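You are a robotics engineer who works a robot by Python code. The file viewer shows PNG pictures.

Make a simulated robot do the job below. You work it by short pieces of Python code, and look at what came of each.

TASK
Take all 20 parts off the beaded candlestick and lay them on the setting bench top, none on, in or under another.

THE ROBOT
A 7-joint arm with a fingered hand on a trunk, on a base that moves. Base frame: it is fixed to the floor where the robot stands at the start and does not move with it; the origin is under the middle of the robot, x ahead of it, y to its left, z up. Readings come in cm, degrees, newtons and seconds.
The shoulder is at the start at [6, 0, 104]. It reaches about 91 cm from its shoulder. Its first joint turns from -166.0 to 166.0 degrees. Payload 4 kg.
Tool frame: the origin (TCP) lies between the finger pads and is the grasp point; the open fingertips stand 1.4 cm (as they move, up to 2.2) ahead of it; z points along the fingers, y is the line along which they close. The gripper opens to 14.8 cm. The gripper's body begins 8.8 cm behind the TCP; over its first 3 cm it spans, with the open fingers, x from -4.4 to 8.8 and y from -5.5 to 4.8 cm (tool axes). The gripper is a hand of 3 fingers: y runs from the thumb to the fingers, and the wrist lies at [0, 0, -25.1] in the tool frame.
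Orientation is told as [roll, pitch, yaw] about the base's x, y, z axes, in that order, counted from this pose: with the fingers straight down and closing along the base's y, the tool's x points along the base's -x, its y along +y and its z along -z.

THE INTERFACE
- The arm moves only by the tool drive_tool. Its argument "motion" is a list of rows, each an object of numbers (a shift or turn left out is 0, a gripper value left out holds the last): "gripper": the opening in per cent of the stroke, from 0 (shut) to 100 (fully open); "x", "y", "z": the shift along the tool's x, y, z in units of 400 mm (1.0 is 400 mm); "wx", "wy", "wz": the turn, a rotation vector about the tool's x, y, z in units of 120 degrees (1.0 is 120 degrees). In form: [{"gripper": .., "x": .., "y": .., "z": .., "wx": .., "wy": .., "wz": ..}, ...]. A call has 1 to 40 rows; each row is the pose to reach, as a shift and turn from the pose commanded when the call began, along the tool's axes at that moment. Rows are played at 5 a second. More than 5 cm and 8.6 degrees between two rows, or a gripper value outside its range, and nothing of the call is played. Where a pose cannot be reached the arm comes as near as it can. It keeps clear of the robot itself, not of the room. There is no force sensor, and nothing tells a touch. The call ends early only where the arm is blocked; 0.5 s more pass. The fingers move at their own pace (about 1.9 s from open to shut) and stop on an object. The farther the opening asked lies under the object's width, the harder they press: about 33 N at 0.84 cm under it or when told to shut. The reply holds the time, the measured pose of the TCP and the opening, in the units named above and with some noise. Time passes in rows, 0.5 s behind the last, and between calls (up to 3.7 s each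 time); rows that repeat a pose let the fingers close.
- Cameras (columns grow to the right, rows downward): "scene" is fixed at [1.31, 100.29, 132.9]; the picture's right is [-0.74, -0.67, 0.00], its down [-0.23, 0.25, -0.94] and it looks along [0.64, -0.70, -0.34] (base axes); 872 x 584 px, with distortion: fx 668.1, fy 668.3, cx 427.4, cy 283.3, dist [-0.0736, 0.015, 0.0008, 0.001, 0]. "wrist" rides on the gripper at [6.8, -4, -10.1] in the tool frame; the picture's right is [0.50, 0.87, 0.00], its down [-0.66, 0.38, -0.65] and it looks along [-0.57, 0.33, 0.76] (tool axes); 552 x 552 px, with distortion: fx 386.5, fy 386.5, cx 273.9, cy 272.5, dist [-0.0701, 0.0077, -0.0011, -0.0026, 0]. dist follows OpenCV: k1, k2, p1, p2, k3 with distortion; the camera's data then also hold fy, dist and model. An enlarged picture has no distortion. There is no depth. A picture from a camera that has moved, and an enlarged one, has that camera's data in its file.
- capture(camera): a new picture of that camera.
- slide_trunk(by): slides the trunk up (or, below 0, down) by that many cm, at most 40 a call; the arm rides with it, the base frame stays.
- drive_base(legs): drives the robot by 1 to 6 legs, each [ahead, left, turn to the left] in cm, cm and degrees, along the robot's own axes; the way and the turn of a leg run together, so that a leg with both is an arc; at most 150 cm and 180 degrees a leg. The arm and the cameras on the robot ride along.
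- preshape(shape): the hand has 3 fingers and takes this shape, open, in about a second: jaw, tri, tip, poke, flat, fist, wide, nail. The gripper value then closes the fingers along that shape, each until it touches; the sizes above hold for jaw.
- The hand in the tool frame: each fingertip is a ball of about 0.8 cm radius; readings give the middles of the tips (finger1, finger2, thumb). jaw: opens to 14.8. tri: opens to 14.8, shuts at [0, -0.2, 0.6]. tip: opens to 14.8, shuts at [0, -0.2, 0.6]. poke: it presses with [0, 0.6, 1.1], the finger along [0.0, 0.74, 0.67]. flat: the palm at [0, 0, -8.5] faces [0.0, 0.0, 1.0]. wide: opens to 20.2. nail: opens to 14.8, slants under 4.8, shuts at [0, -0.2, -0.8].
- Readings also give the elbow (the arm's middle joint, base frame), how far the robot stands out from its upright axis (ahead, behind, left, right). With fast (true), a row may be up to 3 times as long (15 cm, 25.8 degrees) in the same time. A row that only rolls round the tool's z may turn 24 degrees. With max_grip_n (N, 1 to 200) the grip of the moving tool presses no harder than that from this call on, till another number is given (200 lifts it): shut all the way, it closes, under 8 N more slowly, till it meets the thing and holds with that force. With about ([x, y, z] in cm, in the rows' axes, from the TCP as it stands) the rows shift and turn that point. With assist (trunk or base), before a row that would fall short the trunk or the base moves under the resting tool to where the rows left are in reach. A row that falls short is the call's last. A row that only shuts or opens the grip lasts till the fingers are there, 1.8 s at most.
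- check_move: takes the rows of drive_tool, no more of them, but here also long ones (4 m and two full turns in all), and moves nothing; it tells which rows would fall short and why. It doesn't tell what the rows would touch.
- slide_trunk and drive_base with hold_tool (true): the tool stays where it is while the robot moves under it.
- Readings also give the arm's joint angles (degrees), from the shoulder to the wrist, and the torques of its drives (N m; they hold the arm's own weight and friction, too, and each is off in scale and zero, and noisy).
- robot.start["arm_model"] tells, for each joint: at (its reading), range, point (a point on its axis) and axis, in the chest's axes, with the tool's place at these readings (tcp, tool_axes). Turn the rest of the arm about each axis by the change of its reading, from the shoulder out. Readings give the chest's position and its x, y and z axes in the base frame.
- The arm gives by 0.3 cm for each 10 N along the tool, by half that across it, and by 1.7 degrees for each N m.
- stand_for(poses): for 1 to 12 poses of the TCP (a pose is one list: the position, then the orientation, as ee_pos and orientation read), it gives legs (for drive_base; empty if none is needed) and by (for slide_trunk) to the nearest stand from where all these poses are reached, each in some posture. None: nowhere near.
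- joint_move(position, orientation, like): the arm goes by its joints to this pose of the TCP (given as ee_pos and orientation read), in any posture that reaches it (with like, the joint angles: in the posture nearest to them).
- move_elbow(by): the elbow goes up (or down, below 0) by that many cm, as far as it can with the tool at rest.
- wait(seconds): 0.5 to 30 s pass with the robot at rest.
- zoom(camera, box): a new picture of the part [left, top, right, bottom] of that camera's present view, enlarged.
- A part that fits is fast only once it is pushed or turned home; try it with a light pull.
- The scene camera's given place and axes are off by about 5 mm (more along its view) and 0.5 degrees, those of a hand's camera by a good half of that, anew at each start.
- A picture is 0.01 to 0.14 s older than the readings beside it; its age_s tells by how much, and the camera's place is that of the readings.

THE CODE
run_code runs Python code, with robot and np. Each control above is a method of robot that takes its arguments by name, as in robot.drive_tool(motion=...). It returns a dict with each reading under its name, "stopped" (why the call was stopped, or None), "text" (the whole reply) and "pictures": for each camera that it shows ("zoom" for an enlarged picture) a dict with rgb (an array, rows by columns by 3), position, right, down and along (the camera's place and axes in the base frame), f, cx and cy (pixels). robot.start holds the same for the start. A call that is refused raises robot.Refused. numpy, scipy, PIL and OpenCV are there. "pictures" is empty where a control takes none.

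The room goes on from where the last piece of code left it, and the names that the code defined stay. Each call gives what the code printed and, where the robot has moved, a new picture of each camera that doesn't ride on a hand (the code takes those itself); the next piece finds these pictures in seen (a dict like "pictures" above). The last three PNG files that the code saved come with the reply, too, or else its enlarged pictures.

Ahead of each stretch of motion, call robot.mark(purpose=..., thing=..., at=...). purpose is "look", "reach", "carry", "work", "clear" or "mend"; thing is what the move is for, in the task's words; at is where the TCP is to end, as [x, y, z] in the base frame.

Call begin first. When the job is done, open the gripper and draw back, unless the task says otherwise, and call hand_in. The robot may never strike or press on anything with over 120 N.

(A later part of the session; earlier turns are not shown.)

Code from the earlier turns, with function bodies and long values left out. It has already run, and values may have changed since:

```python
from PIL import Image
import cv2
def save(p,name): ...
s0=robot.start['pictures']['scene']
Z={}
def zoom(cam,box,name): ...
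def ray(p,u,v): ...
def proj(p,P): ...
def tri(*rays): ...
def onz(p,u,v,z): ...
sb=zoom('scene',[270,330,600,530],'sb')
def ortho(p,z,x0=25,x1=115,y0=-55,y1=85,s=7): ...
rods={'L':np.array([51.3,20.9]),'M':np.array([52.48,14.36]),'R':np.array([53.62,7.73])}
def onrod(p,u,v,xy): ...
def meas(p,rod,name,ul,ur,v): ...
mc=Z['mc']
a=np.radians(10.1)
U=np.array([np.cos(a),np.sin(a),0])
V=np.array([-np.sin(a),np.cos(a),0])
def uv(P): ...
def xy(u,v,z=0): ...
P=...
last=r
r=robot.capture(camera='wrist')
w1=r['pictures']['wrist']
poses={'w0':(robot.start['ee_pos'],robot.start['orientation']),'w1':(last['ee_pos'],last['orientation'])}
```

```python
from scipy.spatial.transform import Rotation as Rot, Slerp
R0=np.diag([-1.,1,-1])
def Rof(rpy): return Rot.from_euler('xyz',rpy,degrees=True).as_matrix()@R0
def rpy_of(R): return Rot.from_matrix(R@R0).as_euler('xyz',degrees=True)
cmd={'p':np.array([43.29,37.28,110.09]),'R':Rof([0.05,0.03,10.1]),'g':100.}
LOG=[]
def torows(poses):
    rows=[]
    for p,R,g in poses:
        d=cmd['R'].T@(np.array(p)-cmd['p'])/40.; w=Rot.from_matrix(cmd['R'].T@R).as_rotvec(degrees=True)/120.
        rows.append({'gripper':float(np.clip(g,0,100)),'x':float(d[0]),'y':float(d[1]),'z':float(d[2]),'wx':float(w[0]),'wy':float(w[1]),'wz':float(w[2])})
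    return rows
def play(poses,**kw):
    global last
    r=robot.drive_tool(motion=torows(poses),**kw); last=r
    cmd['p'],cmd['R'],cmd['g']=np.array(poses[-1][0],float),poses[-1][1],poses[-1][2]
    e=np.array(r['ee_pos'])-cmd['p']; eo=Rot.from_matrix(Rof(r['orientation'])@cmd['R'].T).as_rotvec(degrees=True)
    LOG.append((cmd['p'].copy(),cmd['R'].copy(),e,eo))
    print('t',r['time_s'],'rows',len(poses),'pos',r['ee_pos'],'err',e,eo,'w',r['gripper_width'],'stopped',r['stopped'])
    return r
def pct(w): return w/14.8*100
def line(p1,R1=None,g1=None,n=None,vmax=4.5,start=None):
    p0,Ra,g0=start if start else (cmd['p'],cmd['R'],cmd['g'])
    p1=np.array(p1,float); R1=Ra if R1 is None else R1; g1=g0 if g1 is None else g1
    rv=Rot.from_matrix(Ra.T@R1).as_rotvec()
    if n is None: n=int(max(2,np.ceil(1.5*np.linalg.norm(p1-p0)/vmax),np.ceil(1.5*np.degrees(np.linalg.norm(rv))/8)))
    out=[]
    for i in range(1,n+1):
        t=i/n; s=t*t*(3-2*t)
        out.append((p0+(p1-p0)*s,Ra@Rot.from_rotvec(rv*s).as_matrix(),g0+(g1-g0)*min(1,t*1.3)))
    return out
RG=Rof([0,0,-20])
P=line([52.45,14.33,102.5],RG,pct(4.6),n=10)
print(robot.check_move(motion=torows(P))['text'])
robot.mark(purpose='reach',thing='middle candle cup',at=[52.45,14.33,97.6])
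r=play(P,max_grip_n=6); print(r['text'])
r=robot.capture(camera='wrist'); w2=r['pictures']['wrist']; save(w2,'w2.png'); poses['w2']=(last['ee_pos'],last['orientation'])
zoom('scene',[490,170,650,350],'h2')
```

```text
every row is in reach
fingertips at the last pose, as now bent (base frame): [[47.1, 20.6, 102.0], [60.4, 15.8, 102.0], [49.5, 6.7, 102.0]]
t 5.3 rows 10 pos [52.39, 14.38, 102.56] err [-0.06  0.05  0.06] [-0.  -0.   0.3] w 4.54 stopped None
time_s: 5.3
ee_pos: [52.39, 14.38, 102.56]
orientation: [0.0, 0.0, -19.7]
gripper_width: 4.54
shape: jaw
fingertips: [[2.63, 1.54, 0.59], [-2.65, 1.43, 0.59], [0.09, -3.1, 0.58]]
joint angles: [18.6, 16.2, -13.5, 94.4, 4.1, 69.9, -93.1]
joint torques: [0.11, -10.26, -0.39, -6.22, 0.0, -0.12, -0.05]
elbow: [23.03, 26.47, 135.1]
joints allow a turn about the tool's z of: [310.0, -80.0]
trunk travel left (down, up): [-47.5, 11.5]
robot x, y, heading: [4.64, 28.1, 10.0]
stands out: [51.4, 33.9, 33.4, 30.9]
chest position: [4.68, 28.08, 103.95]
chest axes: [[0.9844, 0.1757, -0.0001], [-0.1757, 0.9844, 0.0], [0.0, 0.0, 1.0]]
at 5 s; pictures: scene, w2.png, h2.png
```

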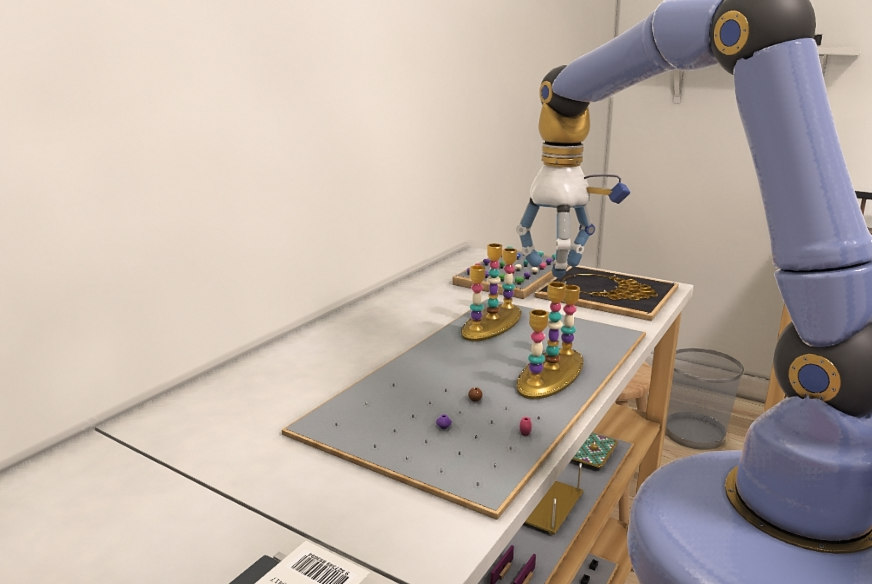

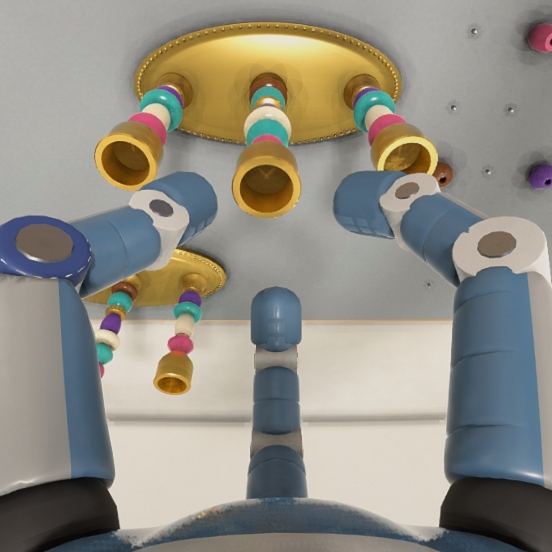

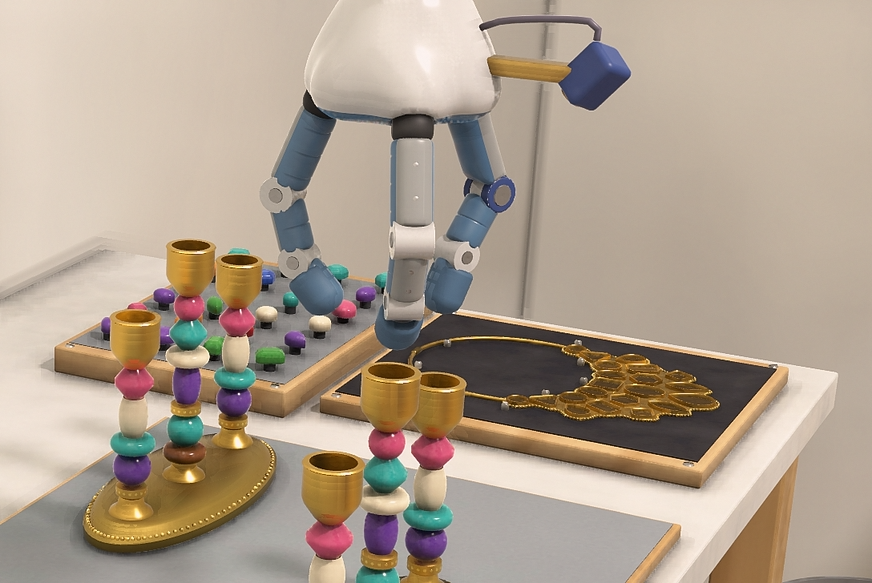

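```python
zoom('wrist',[80,60,330,310],'w2a'); zoom('wrist',[300,10,550,320],'w2b'); zoom('wrist',[130,130,410,410],'w2c')
tips2=np.array(last['fingertips'])
```

```text
at 5 s; pictures: w2a.png, w2b.png, w2c.png
```

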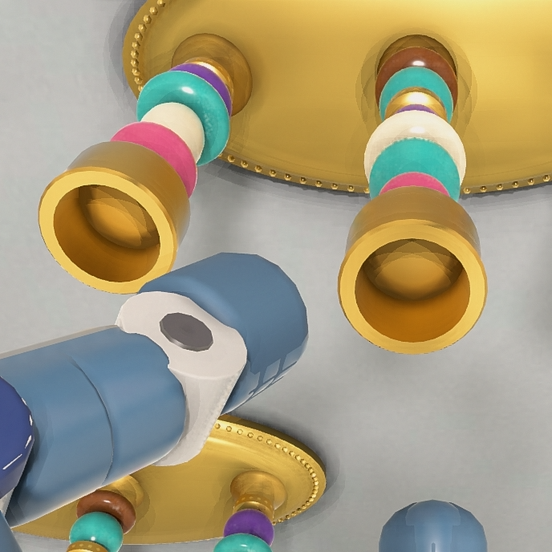

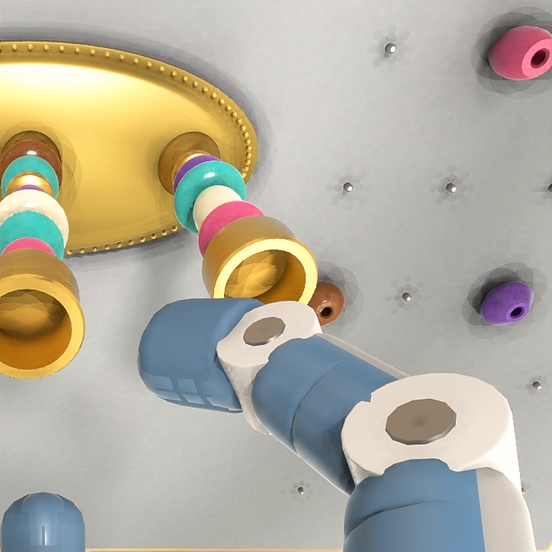

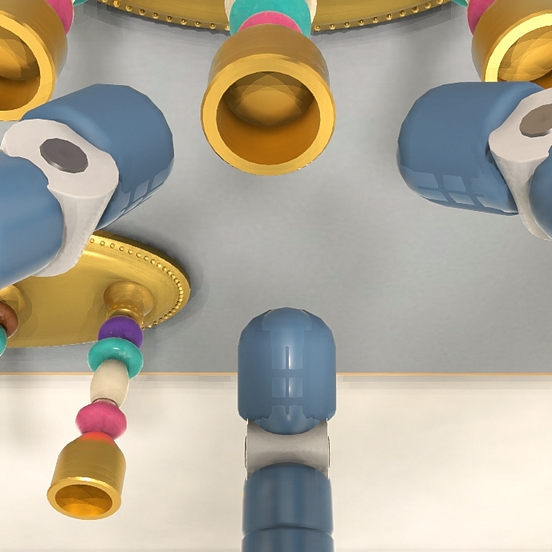

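```python
from scipy.optimize import least_squares
def corr(p,d):
    q=dict(p); Rc=np.stack([p['right'],p['down'],p['along']],1)
    u_,s_,v_=np.linalg.svd(Rc); Rc=u_@v_
    Rn=Rc@Rot.from_rotvec(np.radians(d[3:6])).as_matrix()
    q['position']=np.array(p['position'])+Rc@d[:3]; q['right'],q['down'],q['along']=Rn.T
    return q
sbp=[(327,168),(464,182),(256,216),(422,214),(501,239),(622,229),(708,255),(378,250),(585,265),(178,271),(330,287),(544,304),(412,316),(278,328),(634,334),(500,347),(362,360),(593,379),(452,393),(548,428)]
pts=[onz(sb,u,v,82.7) for u,v in sbp]
obs=[('sb',i,u+0.3,v) for i,(u,v) in enumerate(sbp)]
def assoc(name,L):
    pr=proj(Z[name],np.array(pts[:20]))
    for u,v in L:
        d=np.linalg.norm(pr-[u,v],axis=1); i=int(d.argmin())
        if d[i]<20: obs.append((name,i,u,v))
        else: print('no match',name,u,v,d[i])
assoc('w1a',[(119,22),(87,127),(168,174),(287,130),(360,176),(427,218),(244,216),(313,256),(377,292),(136,254),(272,324),(333,355),(36,288),(107,322),(174,354),(237,383),(295,410),(48,399),(143,439),(229,475)])
assoc('wb',[(238,109),(179,187),(253,209),(391,160),(324,231),(392,252),(198,274),(331,312),(394,329),(214,349),(277,365),(337,381),(61,402),(154,424),(243,445)])
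assoc('w2b',[(392,49),(349,188),(452,188),(407,297),(537,386),(301,490)])
for L in [[('spare',686,341),('w1a',201,86),('wb',333,160),('w2b',540,57)],[('spare',238,323),('w1a',203,301),('wb',275,314),('w2b',516,313)],[('spare',410,175),('w1a',50,223),('w2b',327,312)]]:
    pts.append(tri(*[ray(Z[n],u,v) for n,u,v in L])[0]); obs+=[(n,len(pts)-1,u,v) for n,u,v in L]
N=None
rims=[('w2a',1,339,488,213,354),('w2c',1,201,334,53,176),('w2a',2,38,180,167,294),('w2b',0,214,318,238,N),('wa',1,252,345,392,456),('wa',0,423,509,384,442),('wa',2,54,146,282,351),('st',0,248,389,275,329),('st',1,380,516,75,122),('st',2,N,617,97,141)]
th=np.linspace(0,2*np.pi,90); circ=np.stack([np.cos(th),np.sin(th),0*th],1)
def isw(n): return n.startswith('w')
def res(x):
    dw,ds=x[:6],x[6:12]; C=x[12:21].reshape(3,3); rr=x[21]; PP=x[22:].reshape(-1,3)
    cams={n:corr(Z[n],dw if isw(n) else ds) for n in set([o[0] for o in obs]+[o[0] for o in rims])}
    out=[]
    for n,i,u,v in obs: out+=list((proj(cams[n],PP[i])[0]-[u,v])/1.2)
    for n,i,*bb in rims:
        q=proj(cams[n],C[i]+rr*circ); m=[q[:,0].min(),q[:,0].max(),q[:,1].min(),q[:,1].max()]
        out+=[(a-b)/1.5 for a,b in zip(m,bb) if b is not None]
    out+=list(dw[:3]/0.25)+list(dw[3:]/0.3)+list(ds[:3]/0.5)+list(ds[3:]/0.5)
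    out+=list((PP[:20,2]-PP[:20,2].mean())/0.03)
    return np.array(out)
x0=np.r_[np.zeros(12),51.3,20.9,95.4,52.48,14.36,97.9,53.62,7.73,95.4,1.43,np.array(pts).ravel()]
S=least_squares(res,x0,loss='soft_l1'); x=S.x
cov=np.linalg.inv(S.jac.T@S.jac); sd=np.sqrt(np.diag(cov))
print('rms',np.sqrt(np.mean(S.fun**2)));print('dw',x[:6],sd[:6],'\nds',x[6:12],sd[6:12]);print(x[12:21].reshape(3,3),sd[12:21],x[21]);print('pins z',x[22:].reshape(-1,3)[:,2])
dw,ds=x[:6].copy(),x[6:12].copy()
def sph(im,cam,P,r,col=(255,0,0)):
    d=P-cam['position']; D=np.linalg.norm(d); d/=D; a=np.cross(d,[0.3,0.5,0.8]); a/=np.linalg.norm(a); b=np.cross(d,a)
    q=proj(cam,P+r*(np.outer(np.cos(th),a)+np.outer(np.sin(th),b)))
    cv2.polylines(im,[np.round(q*16).astype(np.int32)],True,col,1,cv2.LINE_AA,4)
for n in ['w2c','h2']:
    im=Z[n]['rgb'].copy()
    for t in tips2:
        P=np.array(poses['w2'][0])+Rof(poses['w2'][1])@t
        sph(im,corr(Z[n],dw if isw(n) else ds),P,0.8); sph(im,Z[n],P,0.8,(0,255,0))
    Image.fromarray(im).resize((im.shape[1]*3//2,im.shape[0]*3//2),Image.LANCZOS).save('ov_'+n+'.png')
```

```text
rms 0.48392098839250963
dw [-0.31 -0.01  0.06 -0.14 -0.03  0.07] [0.13 0.17 0.19 0.09 0.11 0.08] 
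ds [-0.09 -0.19 -0.12  0.22  0.04  0.23] [0.28 0.32 0.22 0.15 0.15 0.09]
[[51.5  20.51 95.74]
 [52.6  13.96 98.23]
 [53.75  7.43 95.74]] [0.09 0.1  0.24 0.09 0.1  0.24 0.09 0.1  0.24] 1.4642952220525853
pins z [82.95 82.94 82.95 82.94 82.94 82.94 82.94 82.94 82.95 82.95 82.95 82.94 82.94 82.94 82.94 82.94 82.93 82.94 82.94 82.94 84.94 84.47 84.57]
at 5 s; pictures: ov_w2c.png, ov_h2.png
```

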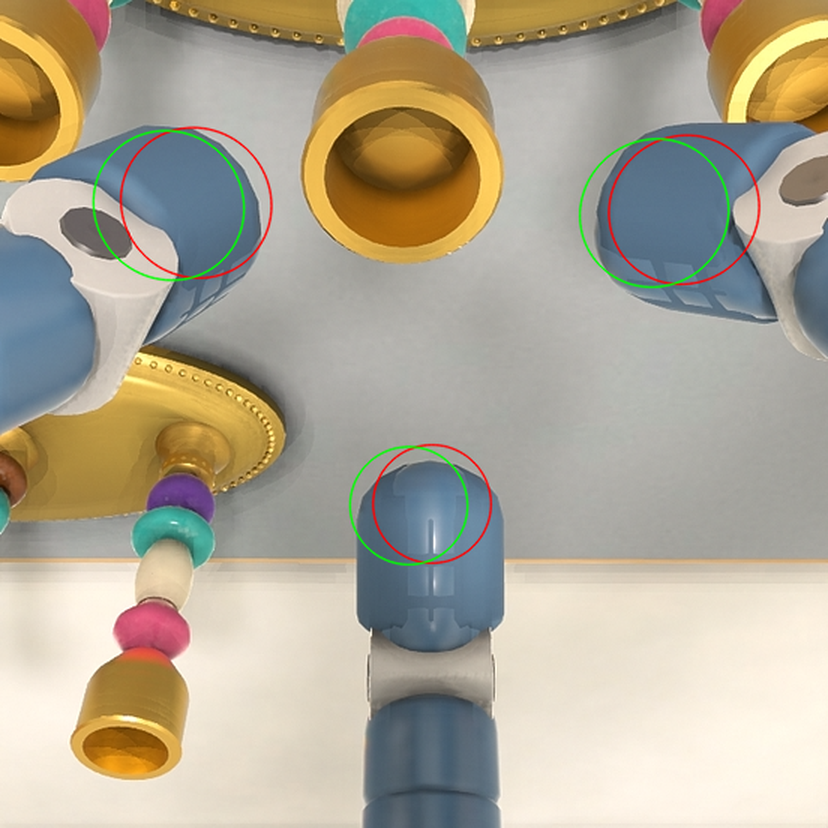

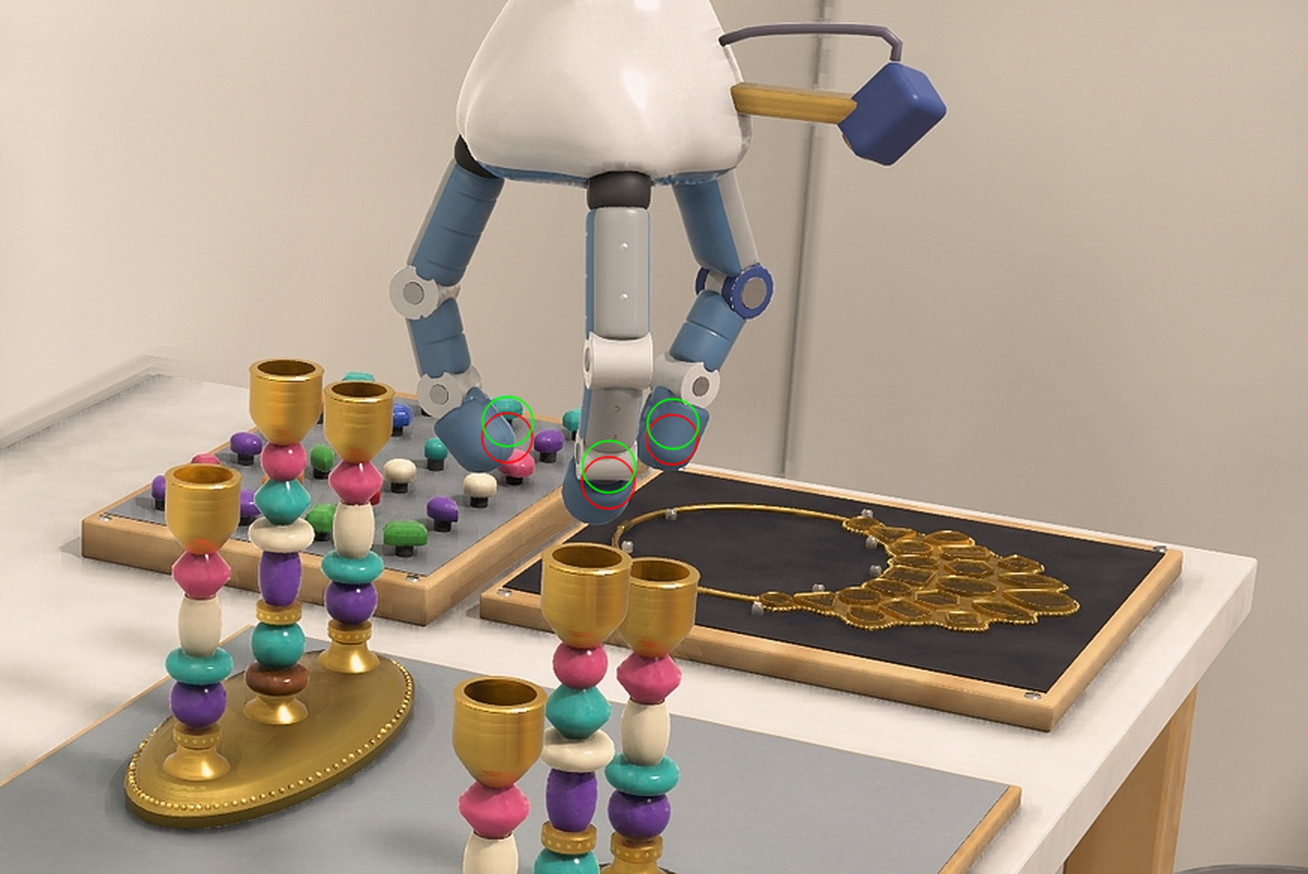

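```python
p=zoom('scene',[500,135,640,310],'h3')
for n,key in [('h3','w2'),('hand','w0'),('hand1','w1')]:
    im=Z[n]['rgb'].copy(); cam=corr(Z[n],ds); o=np.array(poses[key][0]); R=Rof(poses[key][1])
    q=proj(cam,np.array([o+R@[0,0,z] for z in (-19,-8.5,0,4)]))
    cv2.polylines(im,[np.round(q*16).astype(np.int32)],False,(255,0,0),1,cv2.LINE_AA,4)
    for z in (-13.6,-15,-16.5):
        q=proj(cam,np.array([o+R@(c*2.95+[0,0,z]) for c in circ])); cv2.polylines(im,[np.round(q*16).astype(np.int32)],True,(255,0,0),1,cv2.LINE_AA,4)
    for t in (tips2 if key=='w2' else robot.start['fingertips']): sph(im,cam,o+R@np.array(t),0.8)
    Image.fromarray(im).resize((im.shape[1]*3//2,im.shape[0]*3//2),Image.LANCZOS).save('ov_'+n+'.png')
```

```text
at 5 s; pictures: ov_h3.png, ov_hand.png, ov_hand1.png
```

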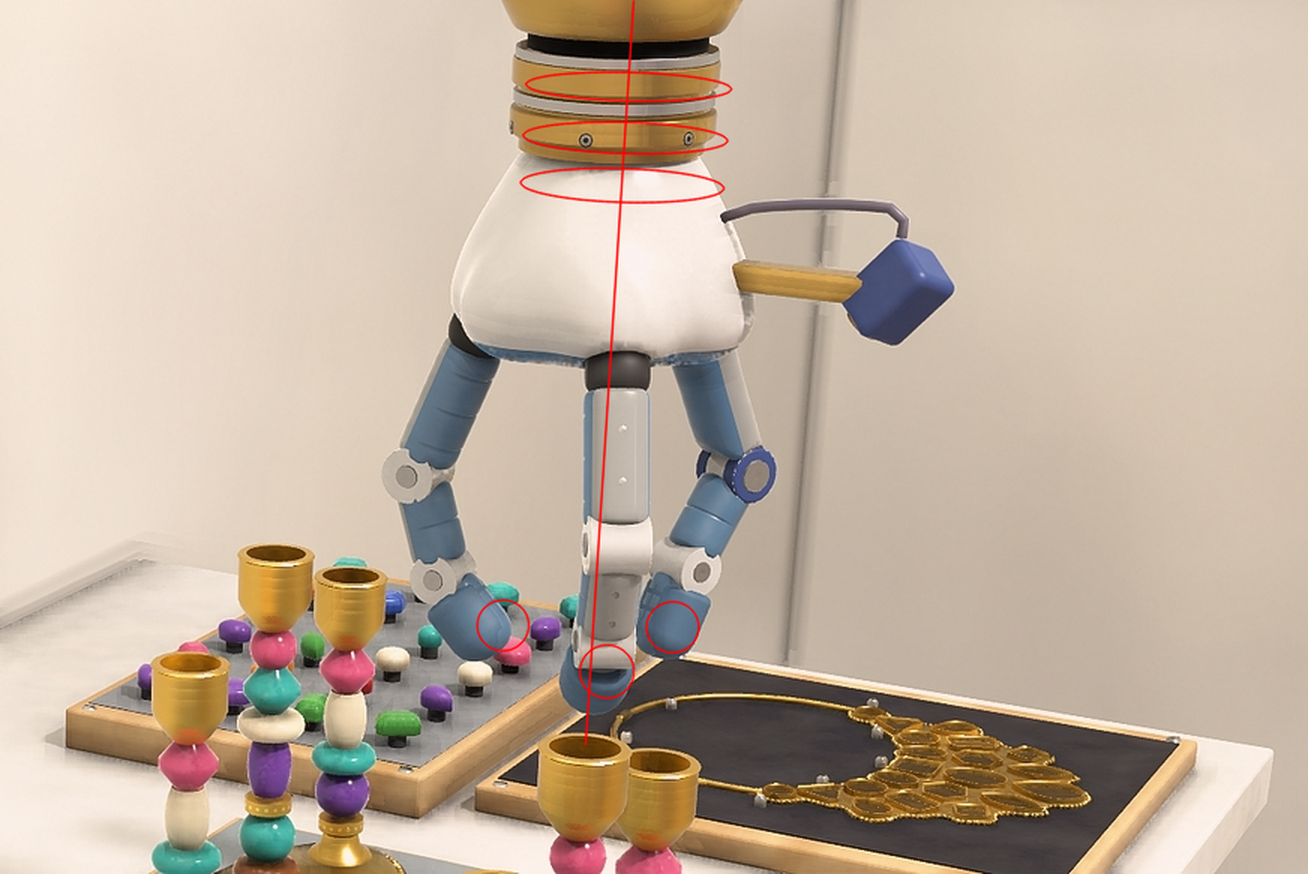

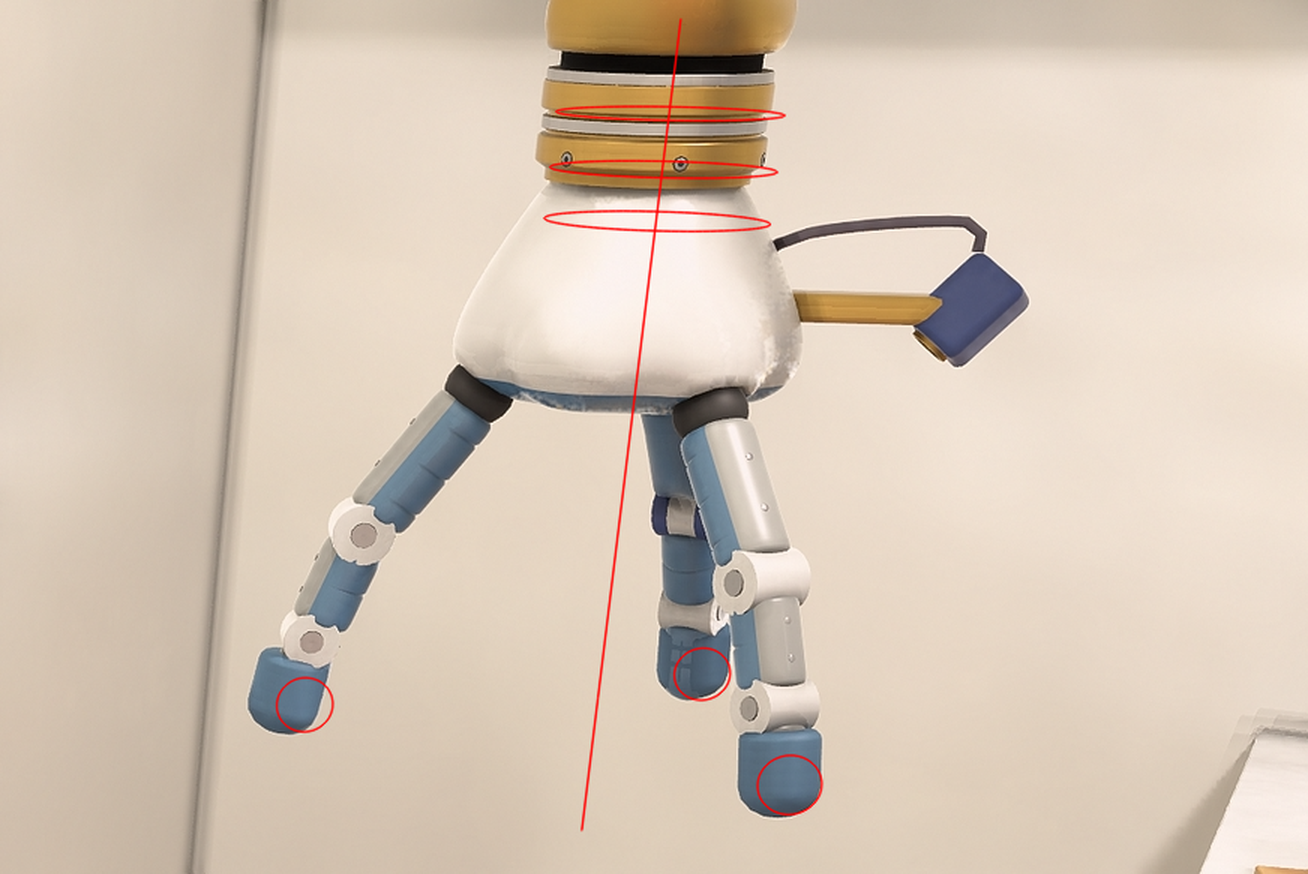

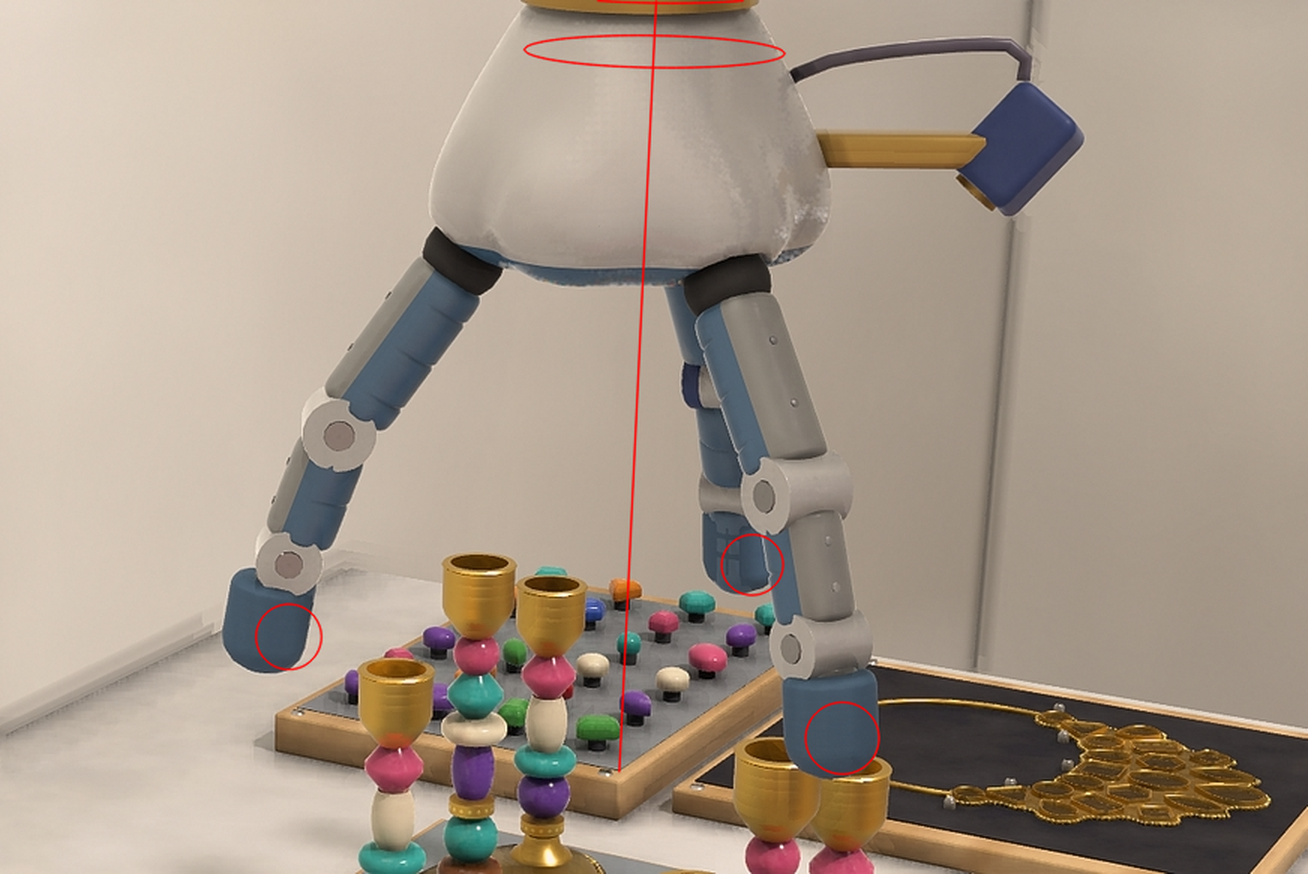

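```python
axobs=[('h3','w2',616/1.5,80/1.5),('h3','w2',612.5/1.5,130/1.5),('hand','w0',652/1.5,150/1.5),('hand1','w1',640/1.5,2/1.5)]
botobs=[('hand','w0',1,734/1.5),('hand','w0',0,817/1.5),('hand','w0',2,700/1.5),('hand1','w1',1,673/1.5),('hand1','w1',0,779/1.5),('hand1','w1',2,592/1.5)]
def res2(x):
    out=list(res(x)); dw,ds=x[:6],x[6:12]
    for n,k,u,v in axobs:
        o,d=ray(corr(Z[n],ds),u,v); a=Rof(poses[k][1])[:,2]; nn=np.cross(d,a); nn/=np.linalg.norm(nn)
        out.append((np.array(poses[k][0])-o)@nn/0.06)
    for n,k,i,v in botobs:
        cam=corr(Z[n],ds); P=np.array(poses[k][0])+Rof(poses[k][1])@np.array(robot.start['fingertips'][i])
        q=proj(cam,P+0.8*cam['down'])[0]; out.append((q[1]-v)/4)
    # finger2's mid plane in the wrist picture
    o,d=ray(corr(Z['w2c'],dw),286.5,380); R=Rof(poses['w2'][1]); P=np.array(poses['w2'][0])+R@tips2[1]
    out.append(np.cross(P-o,d)@corr(Z['w2c'],dw)['down']/0.07)
    return np.array(out)
S=least_squares(res2,x,loss='soft_l1'); x=S.x
cov=np.linalg.inv(S.jac.T@S.jac); sd=np.sqrt(np.diag(cov))
print('rms',np.sqrt(np.mean(S.fun**2)),S.fun[-11:]);print('dw',x[:6],sd[:6],'\nds',x[6:12],sd[6:12]);print(x[12:21].reshape(3,3),sd[12:21],x[21]);print('pins z',x[22:].reshape(-1,3)[:,2])
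dw,ds=x[:6].copy(),x[6:12].copy()
im=Z['w2c']['rgb'].copy()
for t in tips2: sph(im,corr(Z['w2c'],dw),np.array(poses['w2'][0])+Rof(poses['w2'][1])@t,0.8)
Image.fromarray(im).save('ov.png')
C=x[12:21].reshape(3,3).copy(); rods={'L':C[0,:2],'M':C[1,:2],'R':C[2,:2]}
st,sl=corr(Z['st'],ds),corr(Z['sl'],ds)
meas(st,'L','cuptop',248,389,302); meas(st,'L','cup cyl end',250,382,375); meas(st,'L','pink',256,363,470)
meas(sl,'L','cream',263,345,177); meas(sl,'L','teal',238,361,243); meas(sl,'L','purple',244,348,304); meas(sl,'L','spacer',249,336,361); meas(sl,'L','foot',229,350,415)
meas(st,'M','cuptop',380,516,99); meas(st,'M','cup cyl end',380,510,170); meas(st,'M','pink',396,480,257); meas(st,'M','teal',385,485,325); meas(st,'M','cream',377,490,384); meas(st,'M','purple',387,465,455)
meas(sl,'M','spacer',378,462,130); meas(sl,'M','teal',367,466,184); meas(sl,'M','brown',358,471,242); meas(sl,'M','foot',350,467,299)
meas(st,'R','cuptop',490,617,119); meas(st,'R','pink',492,590,274); meas(st,'R','cream',498,572,357); meas(st,'R','teal',474,587,422); meas(st,'R','purple',479,573,479); meas(st,'R','spacer',483,563,532)
mc=corr(Z['mc'],ds); w1a=corr(Z['w1a'],dw)
Pf,e=tri(ray(mc,370,220),ray(w1a,516,181)); print('felt corner',Pf,e)
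Pc,e=tri(ray(mc,382,247),ray(w1a,523,180)); print('board corner',Pc,e,uv(Pc),'bottom',onrod(mc,380,288,Pc[:2])[0])
print('pin foot',onrod(mc,238,38,onz(mc,238,18,x[24])[:2])[0])
```

```text
rms 0.5312327090202298 [-0.77 -1.01 -0.69  0.1  -0.24 -0.45 -0.08  0.14 -0.27  0.95 -0.26]
dw [-0.34 -0.12 -0.14 -0.21  0.1   0.1 ] [0.07 0.08 0.08 0.07 0.08 0.05] 
ds [ 0.41 -0.28 -0.04  0.25 -0.1   0.39] [0.15 0.22 0.19 0.14 0.1  0.07]
[[51.29 20.45 95.89]
 [52.39 13.92 98.35]
 [53.56  7.4  95.85]] [0.06 0.06 0.09 0.06 0.06 0.09 0.06 0.06 0.1 ] 1.4608762632482564
pins z [83.17 83.17 83.18 83.17 83.17 83.16 83.16 83.17 83.17 83.18 83.18 83.17 83.17 83.17 83.16 83.16 83.16 83.17 83.17 83.16 85.13 84.7  84.78]
L cuptop z 95.87 w 2.88 [-0.02 -0.01]
L cup cyl end z 94.24 w 2.71 [-0.04 -0.02]
L pink z 92.08 w 2.21 [-0.01 -0.01]
L cream z 89.91 w 1.71 [-0.01 -0.01]
L teal z 88.37 w 2.58 [0.01 0.  ]
L purple z 86.93 w 2.19 [0.01 0.01]
L spacer z 85.57 w 1.84 [0.02 0.01]
L foot z 84.28 w 2.58 [0.03 0.02]
M cuptop z 98.34 w 2.89 [0. 0.]
M cup cyl end z 96.70 w 2.77 [-0.02 -0.01]
M pink z 94.67 w 1.81 [0.01 0.01]
M teal z 93.07 w 2.16 [-0.01 -0.01]
M cream z 91.67 w 2.45 [-0.05 -0.03]
M purple z 89.95 w 1.70 [0.01 0.01]
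M spacer z 88.44 w 1.85 [0.04 0.02]
M teal z 87.11 w 2.18 [0.04 0.02]
M brown z 85.68 w 2.50 [0.01 0.01]
M foot z 84.25 w 2.61 [0.06 0.04]
R cuptop z 95.85 w 2.84 [-0.04 -0.02]
R pink z 92.03 w 2.22 [-0.01 -0.  ]
R cream z 89.96 w 1.69 [0. 0.]
R teal z 88.31 w 2.59 [0. 0.]
R purple z 86.85 w 2.16 [0.01 0.01]
R spacer z 85.49 w 1.85 [0. 0.]
felt corner [38.41 47.69 82.84] [0.020002682230719476, 0.020002682230724326]
board corner [38.05 47.97 82.69] [0.10239580626831833, 0.10239580626830269] [45.87 40.55] bottom [37.98 47.92 81.85]
pin foot [43.03 45.26 82.76]
at 5 s; pictures: ov.png
```

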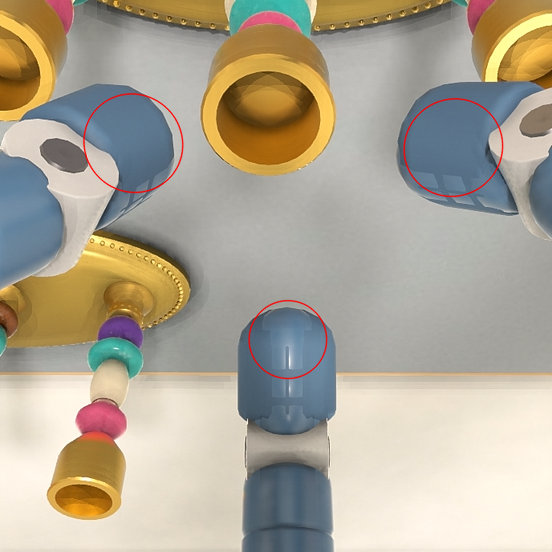

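```python
cmd['R']=Rof([0,0,-19.8]); cmd['p']=np.array([52.41,14.37,102.53])
def centre(r):
    T=np.array(r['fingertips']); A=np.c_[2*T[:,:2],np.ones(3)]; s=np.linalg.solve(A,(T[:,:2]**2).sum(1))
    c=np.r_[s[:2],T[:,2].mean()]; rad=np.sqrt(s[2]+s[0]**2+s[1]**2)
    return c,2*(rad-0.8),np.array(r['ee_pos'])+Rof(r['orientation'])@c
def shot(name,box=(130,130,410,410)):
    return zoom('wrist',list(box),name)
tgt=np.r_[rods['M'],98.0]
P=line(tgt,RG,n=4)+[(tgt,RG,0)]
r=play(P,max_grip_n=8); print(r['fingertips'],centre(r),r['joint torques'])
shot('wg'); zoom('scene',[490,230,630,400],'sg')
```

```text
t 7.6 rows 5 pos [52.3, 13.9, 98.06] err [-0.09 -0.02  0.06] [ 0.09 -0.03 -0.3 ] w 2.21 stopped None
[[1.8, 0.96, 0.59], [-1.56, 0.94, 0.51], [0.01, -2.03, 0.61]] (array([ 0.13, -0.07,  0.57]), np.float64(2.3295018079778242), array([52.16, 13.88, 97.49])) [-0.03, -10.27, -0.27, -6.03, 0.23, -0.25, -0.12]
at 8 s; pictures: scene, wg.png, sg.png
```

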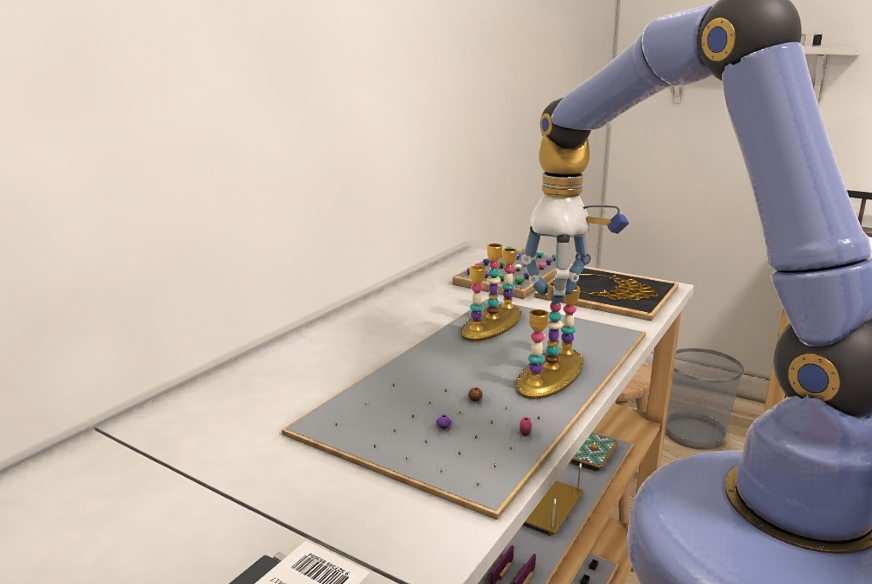

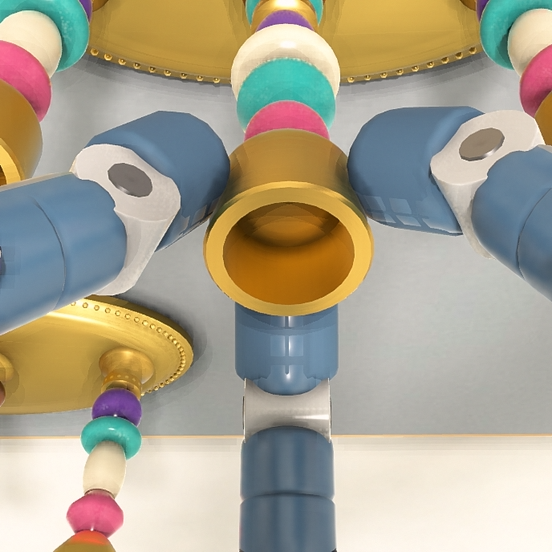

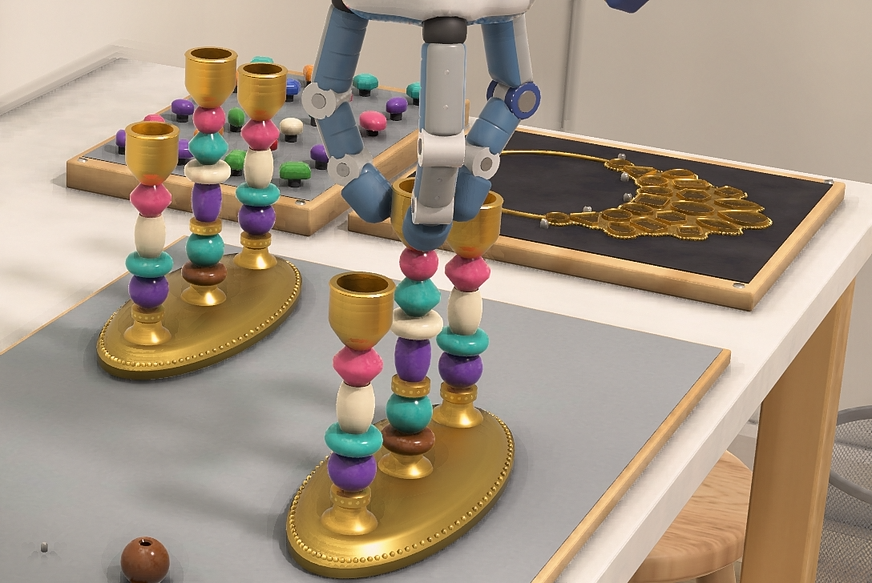

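```python
robot.mark(purpose='work',thing='middle candle cup',at=[52.35,13.92,100.0])
r=play(line([52.36,13.92,99.2],n=3)); print(r['fingertips'],centre(r),r['joint torques'])
shot('wg'); zoom('scene',[490,230,630,400],'sg')
```

```text
t 8.8 rows 3 pos [52.23, 13.94, 98.76] err [-0.13  0.02 -0.44] [ 0.13  0.06 -0.3 ] w 2.06 stopped None
[[1.77, 0.99, 0.69], [-1.56, 0.94, 0.51], [-0.01, -1.95, 0.58]] (array([ 0.12, -0.02,  0.59]), np.float64(2.269248083056236), array([52.11, 13.96, 98.17])) [-0.04, -14.36, -0.38, -9.62, 0.16, -0.22, -0.09]
at 9 s; pictures: scene, wg.png, sg.png
```

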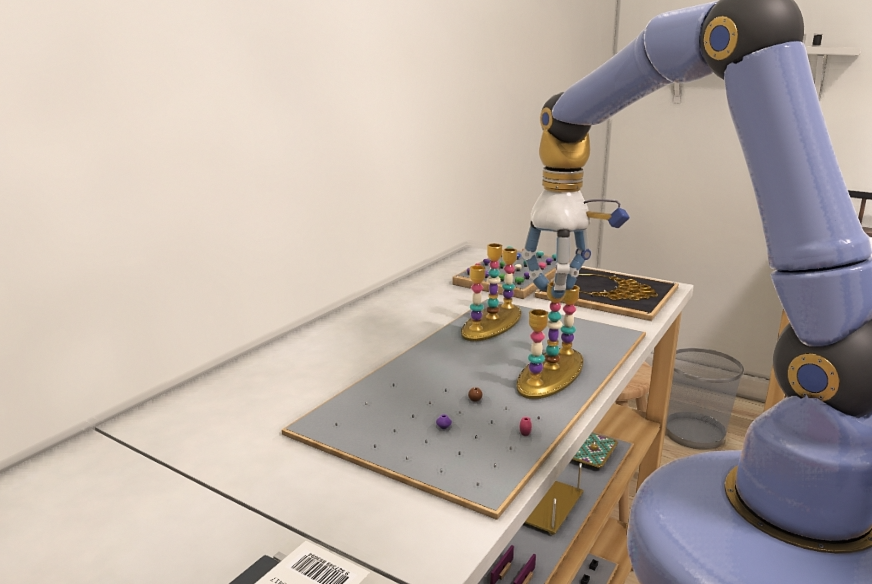

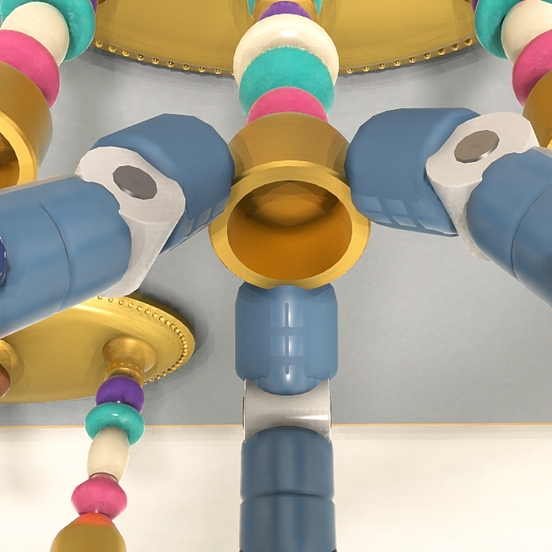

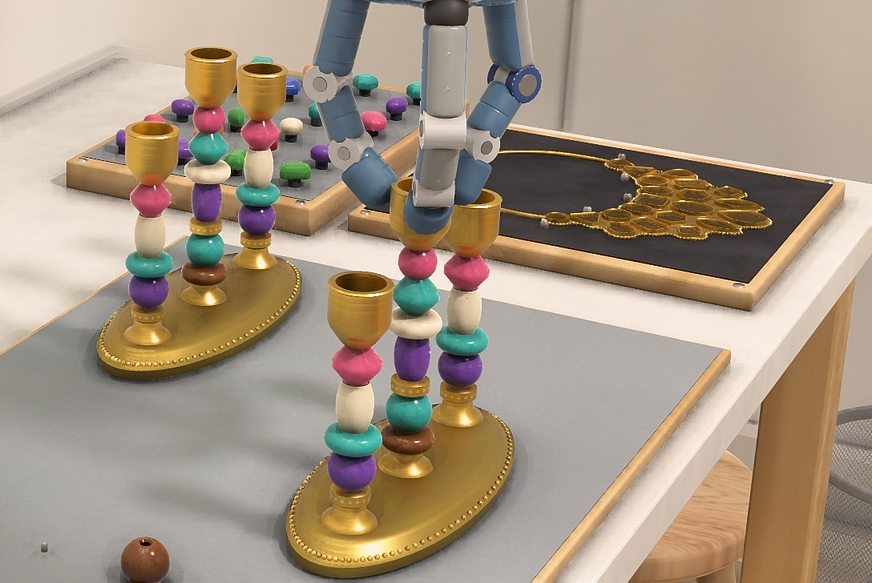

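```python
zoom('scene',[495,330,615,400],'sl2'); zoom('scene',[495,278,615,345],'st2')
def shift(a,b,box):
    l,t,r_,bt=box
    A=cv2.cvtColor(a['rgb'],cv2.COLOR_RGB2GRAY).astype(np.float32); B=cv2.cvtColor(b['rgb'],cv2.COLOR_RGB2GRAY).astype(np.float32)
    m=14; T=A[t:bt,l:r_]; I=B[max(t-m,0):bt+m,max(l-m,0):r_+m]
    M=cv2.matchTemplate(I,T,cv2.TM_CCOEFF_NORMED); y,x_=np.unravel_index(M.argmax(),M.shape)
    def sub(a,b,c): return 0.5*(a-c)/(a-2*b+c) if a-2*b+c!=0 else 0
    dx=sub(*M[y,x_-1:x_+2]) if 0<x_<M.shape[1]-1 else 0; dy=sub(*M[y-1:y+2,x_]) if 0<y<M.shape[0]-1 else 0
    return np.round([x_+dx-(l-max(l-m,0)),y+dy-(t-max(t-m,0)),M.max()],2)
print('foot',shift(Z['sl'],Z['sl2'],(150,400,450,550)),'footR',shift(Z['sl'],Z['sl2'],(520,170,660,400)),'cupL',shift(Z['st'],Z['st2'],(240,270,375,440)),'far',shift(Z['st'],Z['st2'],(40,100,200,300)),'pinkM',shift(Z['st'],Z['st2'],(390,230,485,360)))
zoom('wrist',[220,170,330,280],'wz')
```

```text
foot [ 0.09 -0.94  0.96] footR [-0.04 -1.4   0.86] cupL [-2.55 -1.39  0.9 ] far [-0.05  0.04  0.98] pinkM [-2.54 -1.54  0.98]
at 9 s; pictures: sl2.png, st2.png, wz.png
```

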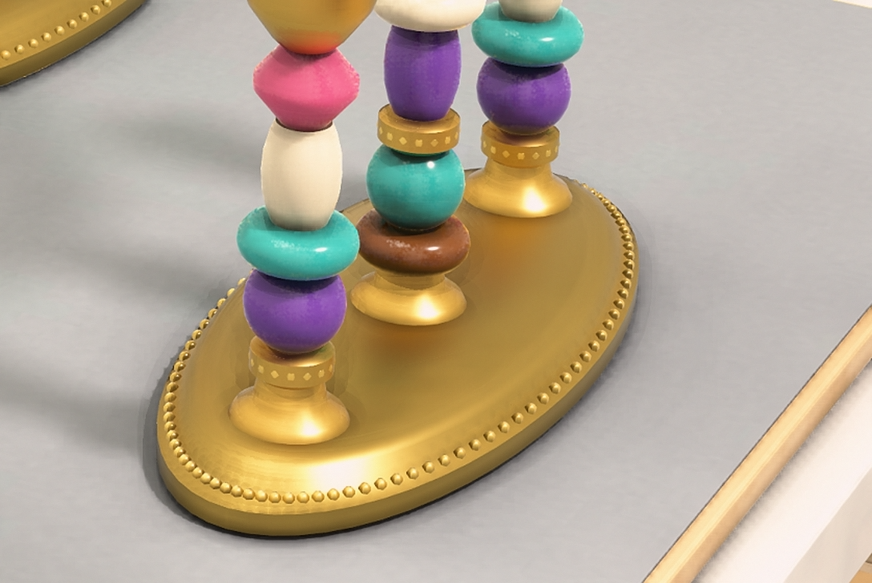

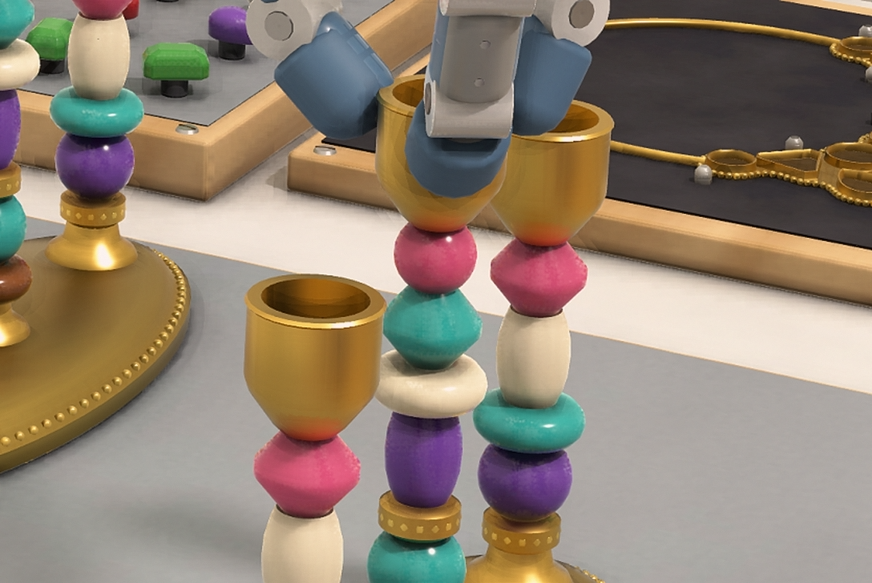

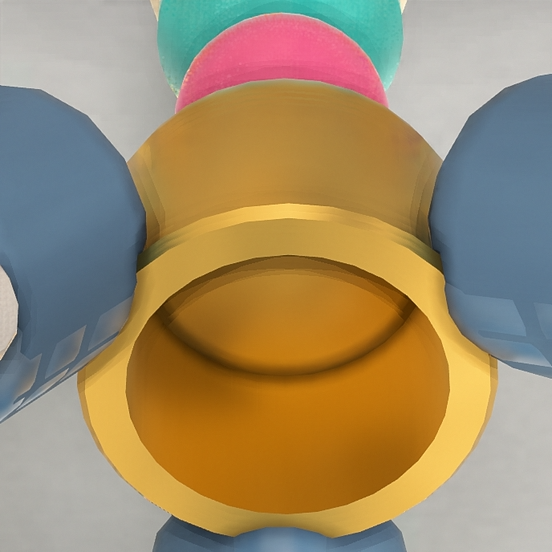

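```python
robot.mark(purpose='work',thing='middle candle cup',at=[52.24,13.9,97.9])
m=np.array([52.24,13.90])
P=[(np.r_[m,98.65],RG,0),(np.r_[m,98.65],RG,pct(3.5)),(np.r_[m,98.2],RG,pct(3.5)),(np.r_[m,97.9],RG,pct(3.5)),(np.r_[m,97.9],RG,pct(3.5)),(np.r_[m,97.9],RG,0)]
r=play(P,max_grip_n=8); print(r['fingertips'],centre(r),r['joint torques'])
zoom('scene',[495,278,615,345],'st2'); zoom('wrist',[220,170,330,280],'wz0')
P=[(np.r_[m,97.9],Rof([0,0,-20+a]),0) for a in (6,16,30,46,60,68)]
r=play(P); print(r['text'],centre(r))
zoom('scene',[495,278,615,345],'st3'); zoom('scene',[495,330,615,400],'sl2'); zoom('wrist',[220,170,330,280],'wz')
print('foot',shift(Z['sl'],Z['sl2'],(150,400,450,550)),'footR',shift(Z['sl'],Z['sl2'],(520,170,660,400)),'cupL',shift(Z['st'],Z['st3'],(240,270,375,440)))
Image.fromarray(np.hstack([Z['wz0']['rgb'],Z['wz']['rgb']])).save('a.png'); Image.fromarray(np.hstack([Z[n]['rgb'][:350,260:660] for n in ('st','st2','st3')])).save('b.png')
```

```text
t 11.9 rows 6 pos [52.17, 13.95, 97.93] err [-0.07  0.05  0.03] [ 0.13  0.06 -0.3 ] w 2.57 stopped None
[[1.7, 0.96, 0.62], [-1.69, 0.94, 0.47], [-0.01, -1.95, 0.58]] (array([ 0.01, -0.  ,  0.56]), np.float64(2.2908157339006214), array([52.16, 13.95, 97.37])) [-0.02, -10.51, -0.4, -6.3, 0.08, -0.3, -0.05]
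t 13.9 rows 6 pos [52.2, 13.97, 97.94] err [-0.04  0.07  0.04] [0. 0. 0.] w 2.52 stopped None
time_s: 13.9
ee_pos: [52.2, 13.97, 97.94]
orientation: [0.0, 0.0, 48.0]
gripper_width: 2.52
shape: jaw
fingertips: [[1.58, 1.19, 0.58], [-1.62, 0.81, 0.46], [0.0, -1.94, 0.51]]
joint angles: [28.8, 18.2, -1.5, 99.6, 0.5, 62.2, -158.4]
joint torques: [1.99, -10.22, -0.99, -6.72, -0.8, -0.4, -0.22]
elbow: [23.7, 24.32, 134.76]
joints allow a turn about the tool's z of: [360.0, -20.0]
trunk travel left (down, up): [-47.5, 11.5]
robot x, y, heading: [4.64, 28.11, 10.0]
stands out: [49.7, 33.9, 33.5, 32.4]
chest position: [4.68, 28.12, 103.95]
chest axes: [[0.9844, 0.1759, -0.0001], [-0.1759, 0.9844, -0.0004], [0.0, 0.0004, 1.0]] (array([ 0.1 , -0.03,  0.52]), np.float64(2.229992870344402), array([52.15, 13.88, 97.42]))
foot [ 0.32 -0.2   0.96] footR [-0.14 -0.03  0.87] cupL [ 0.36 -0.1   0.89]
at 14 s; pictures: scene, wz.png, a.png, b.png
```

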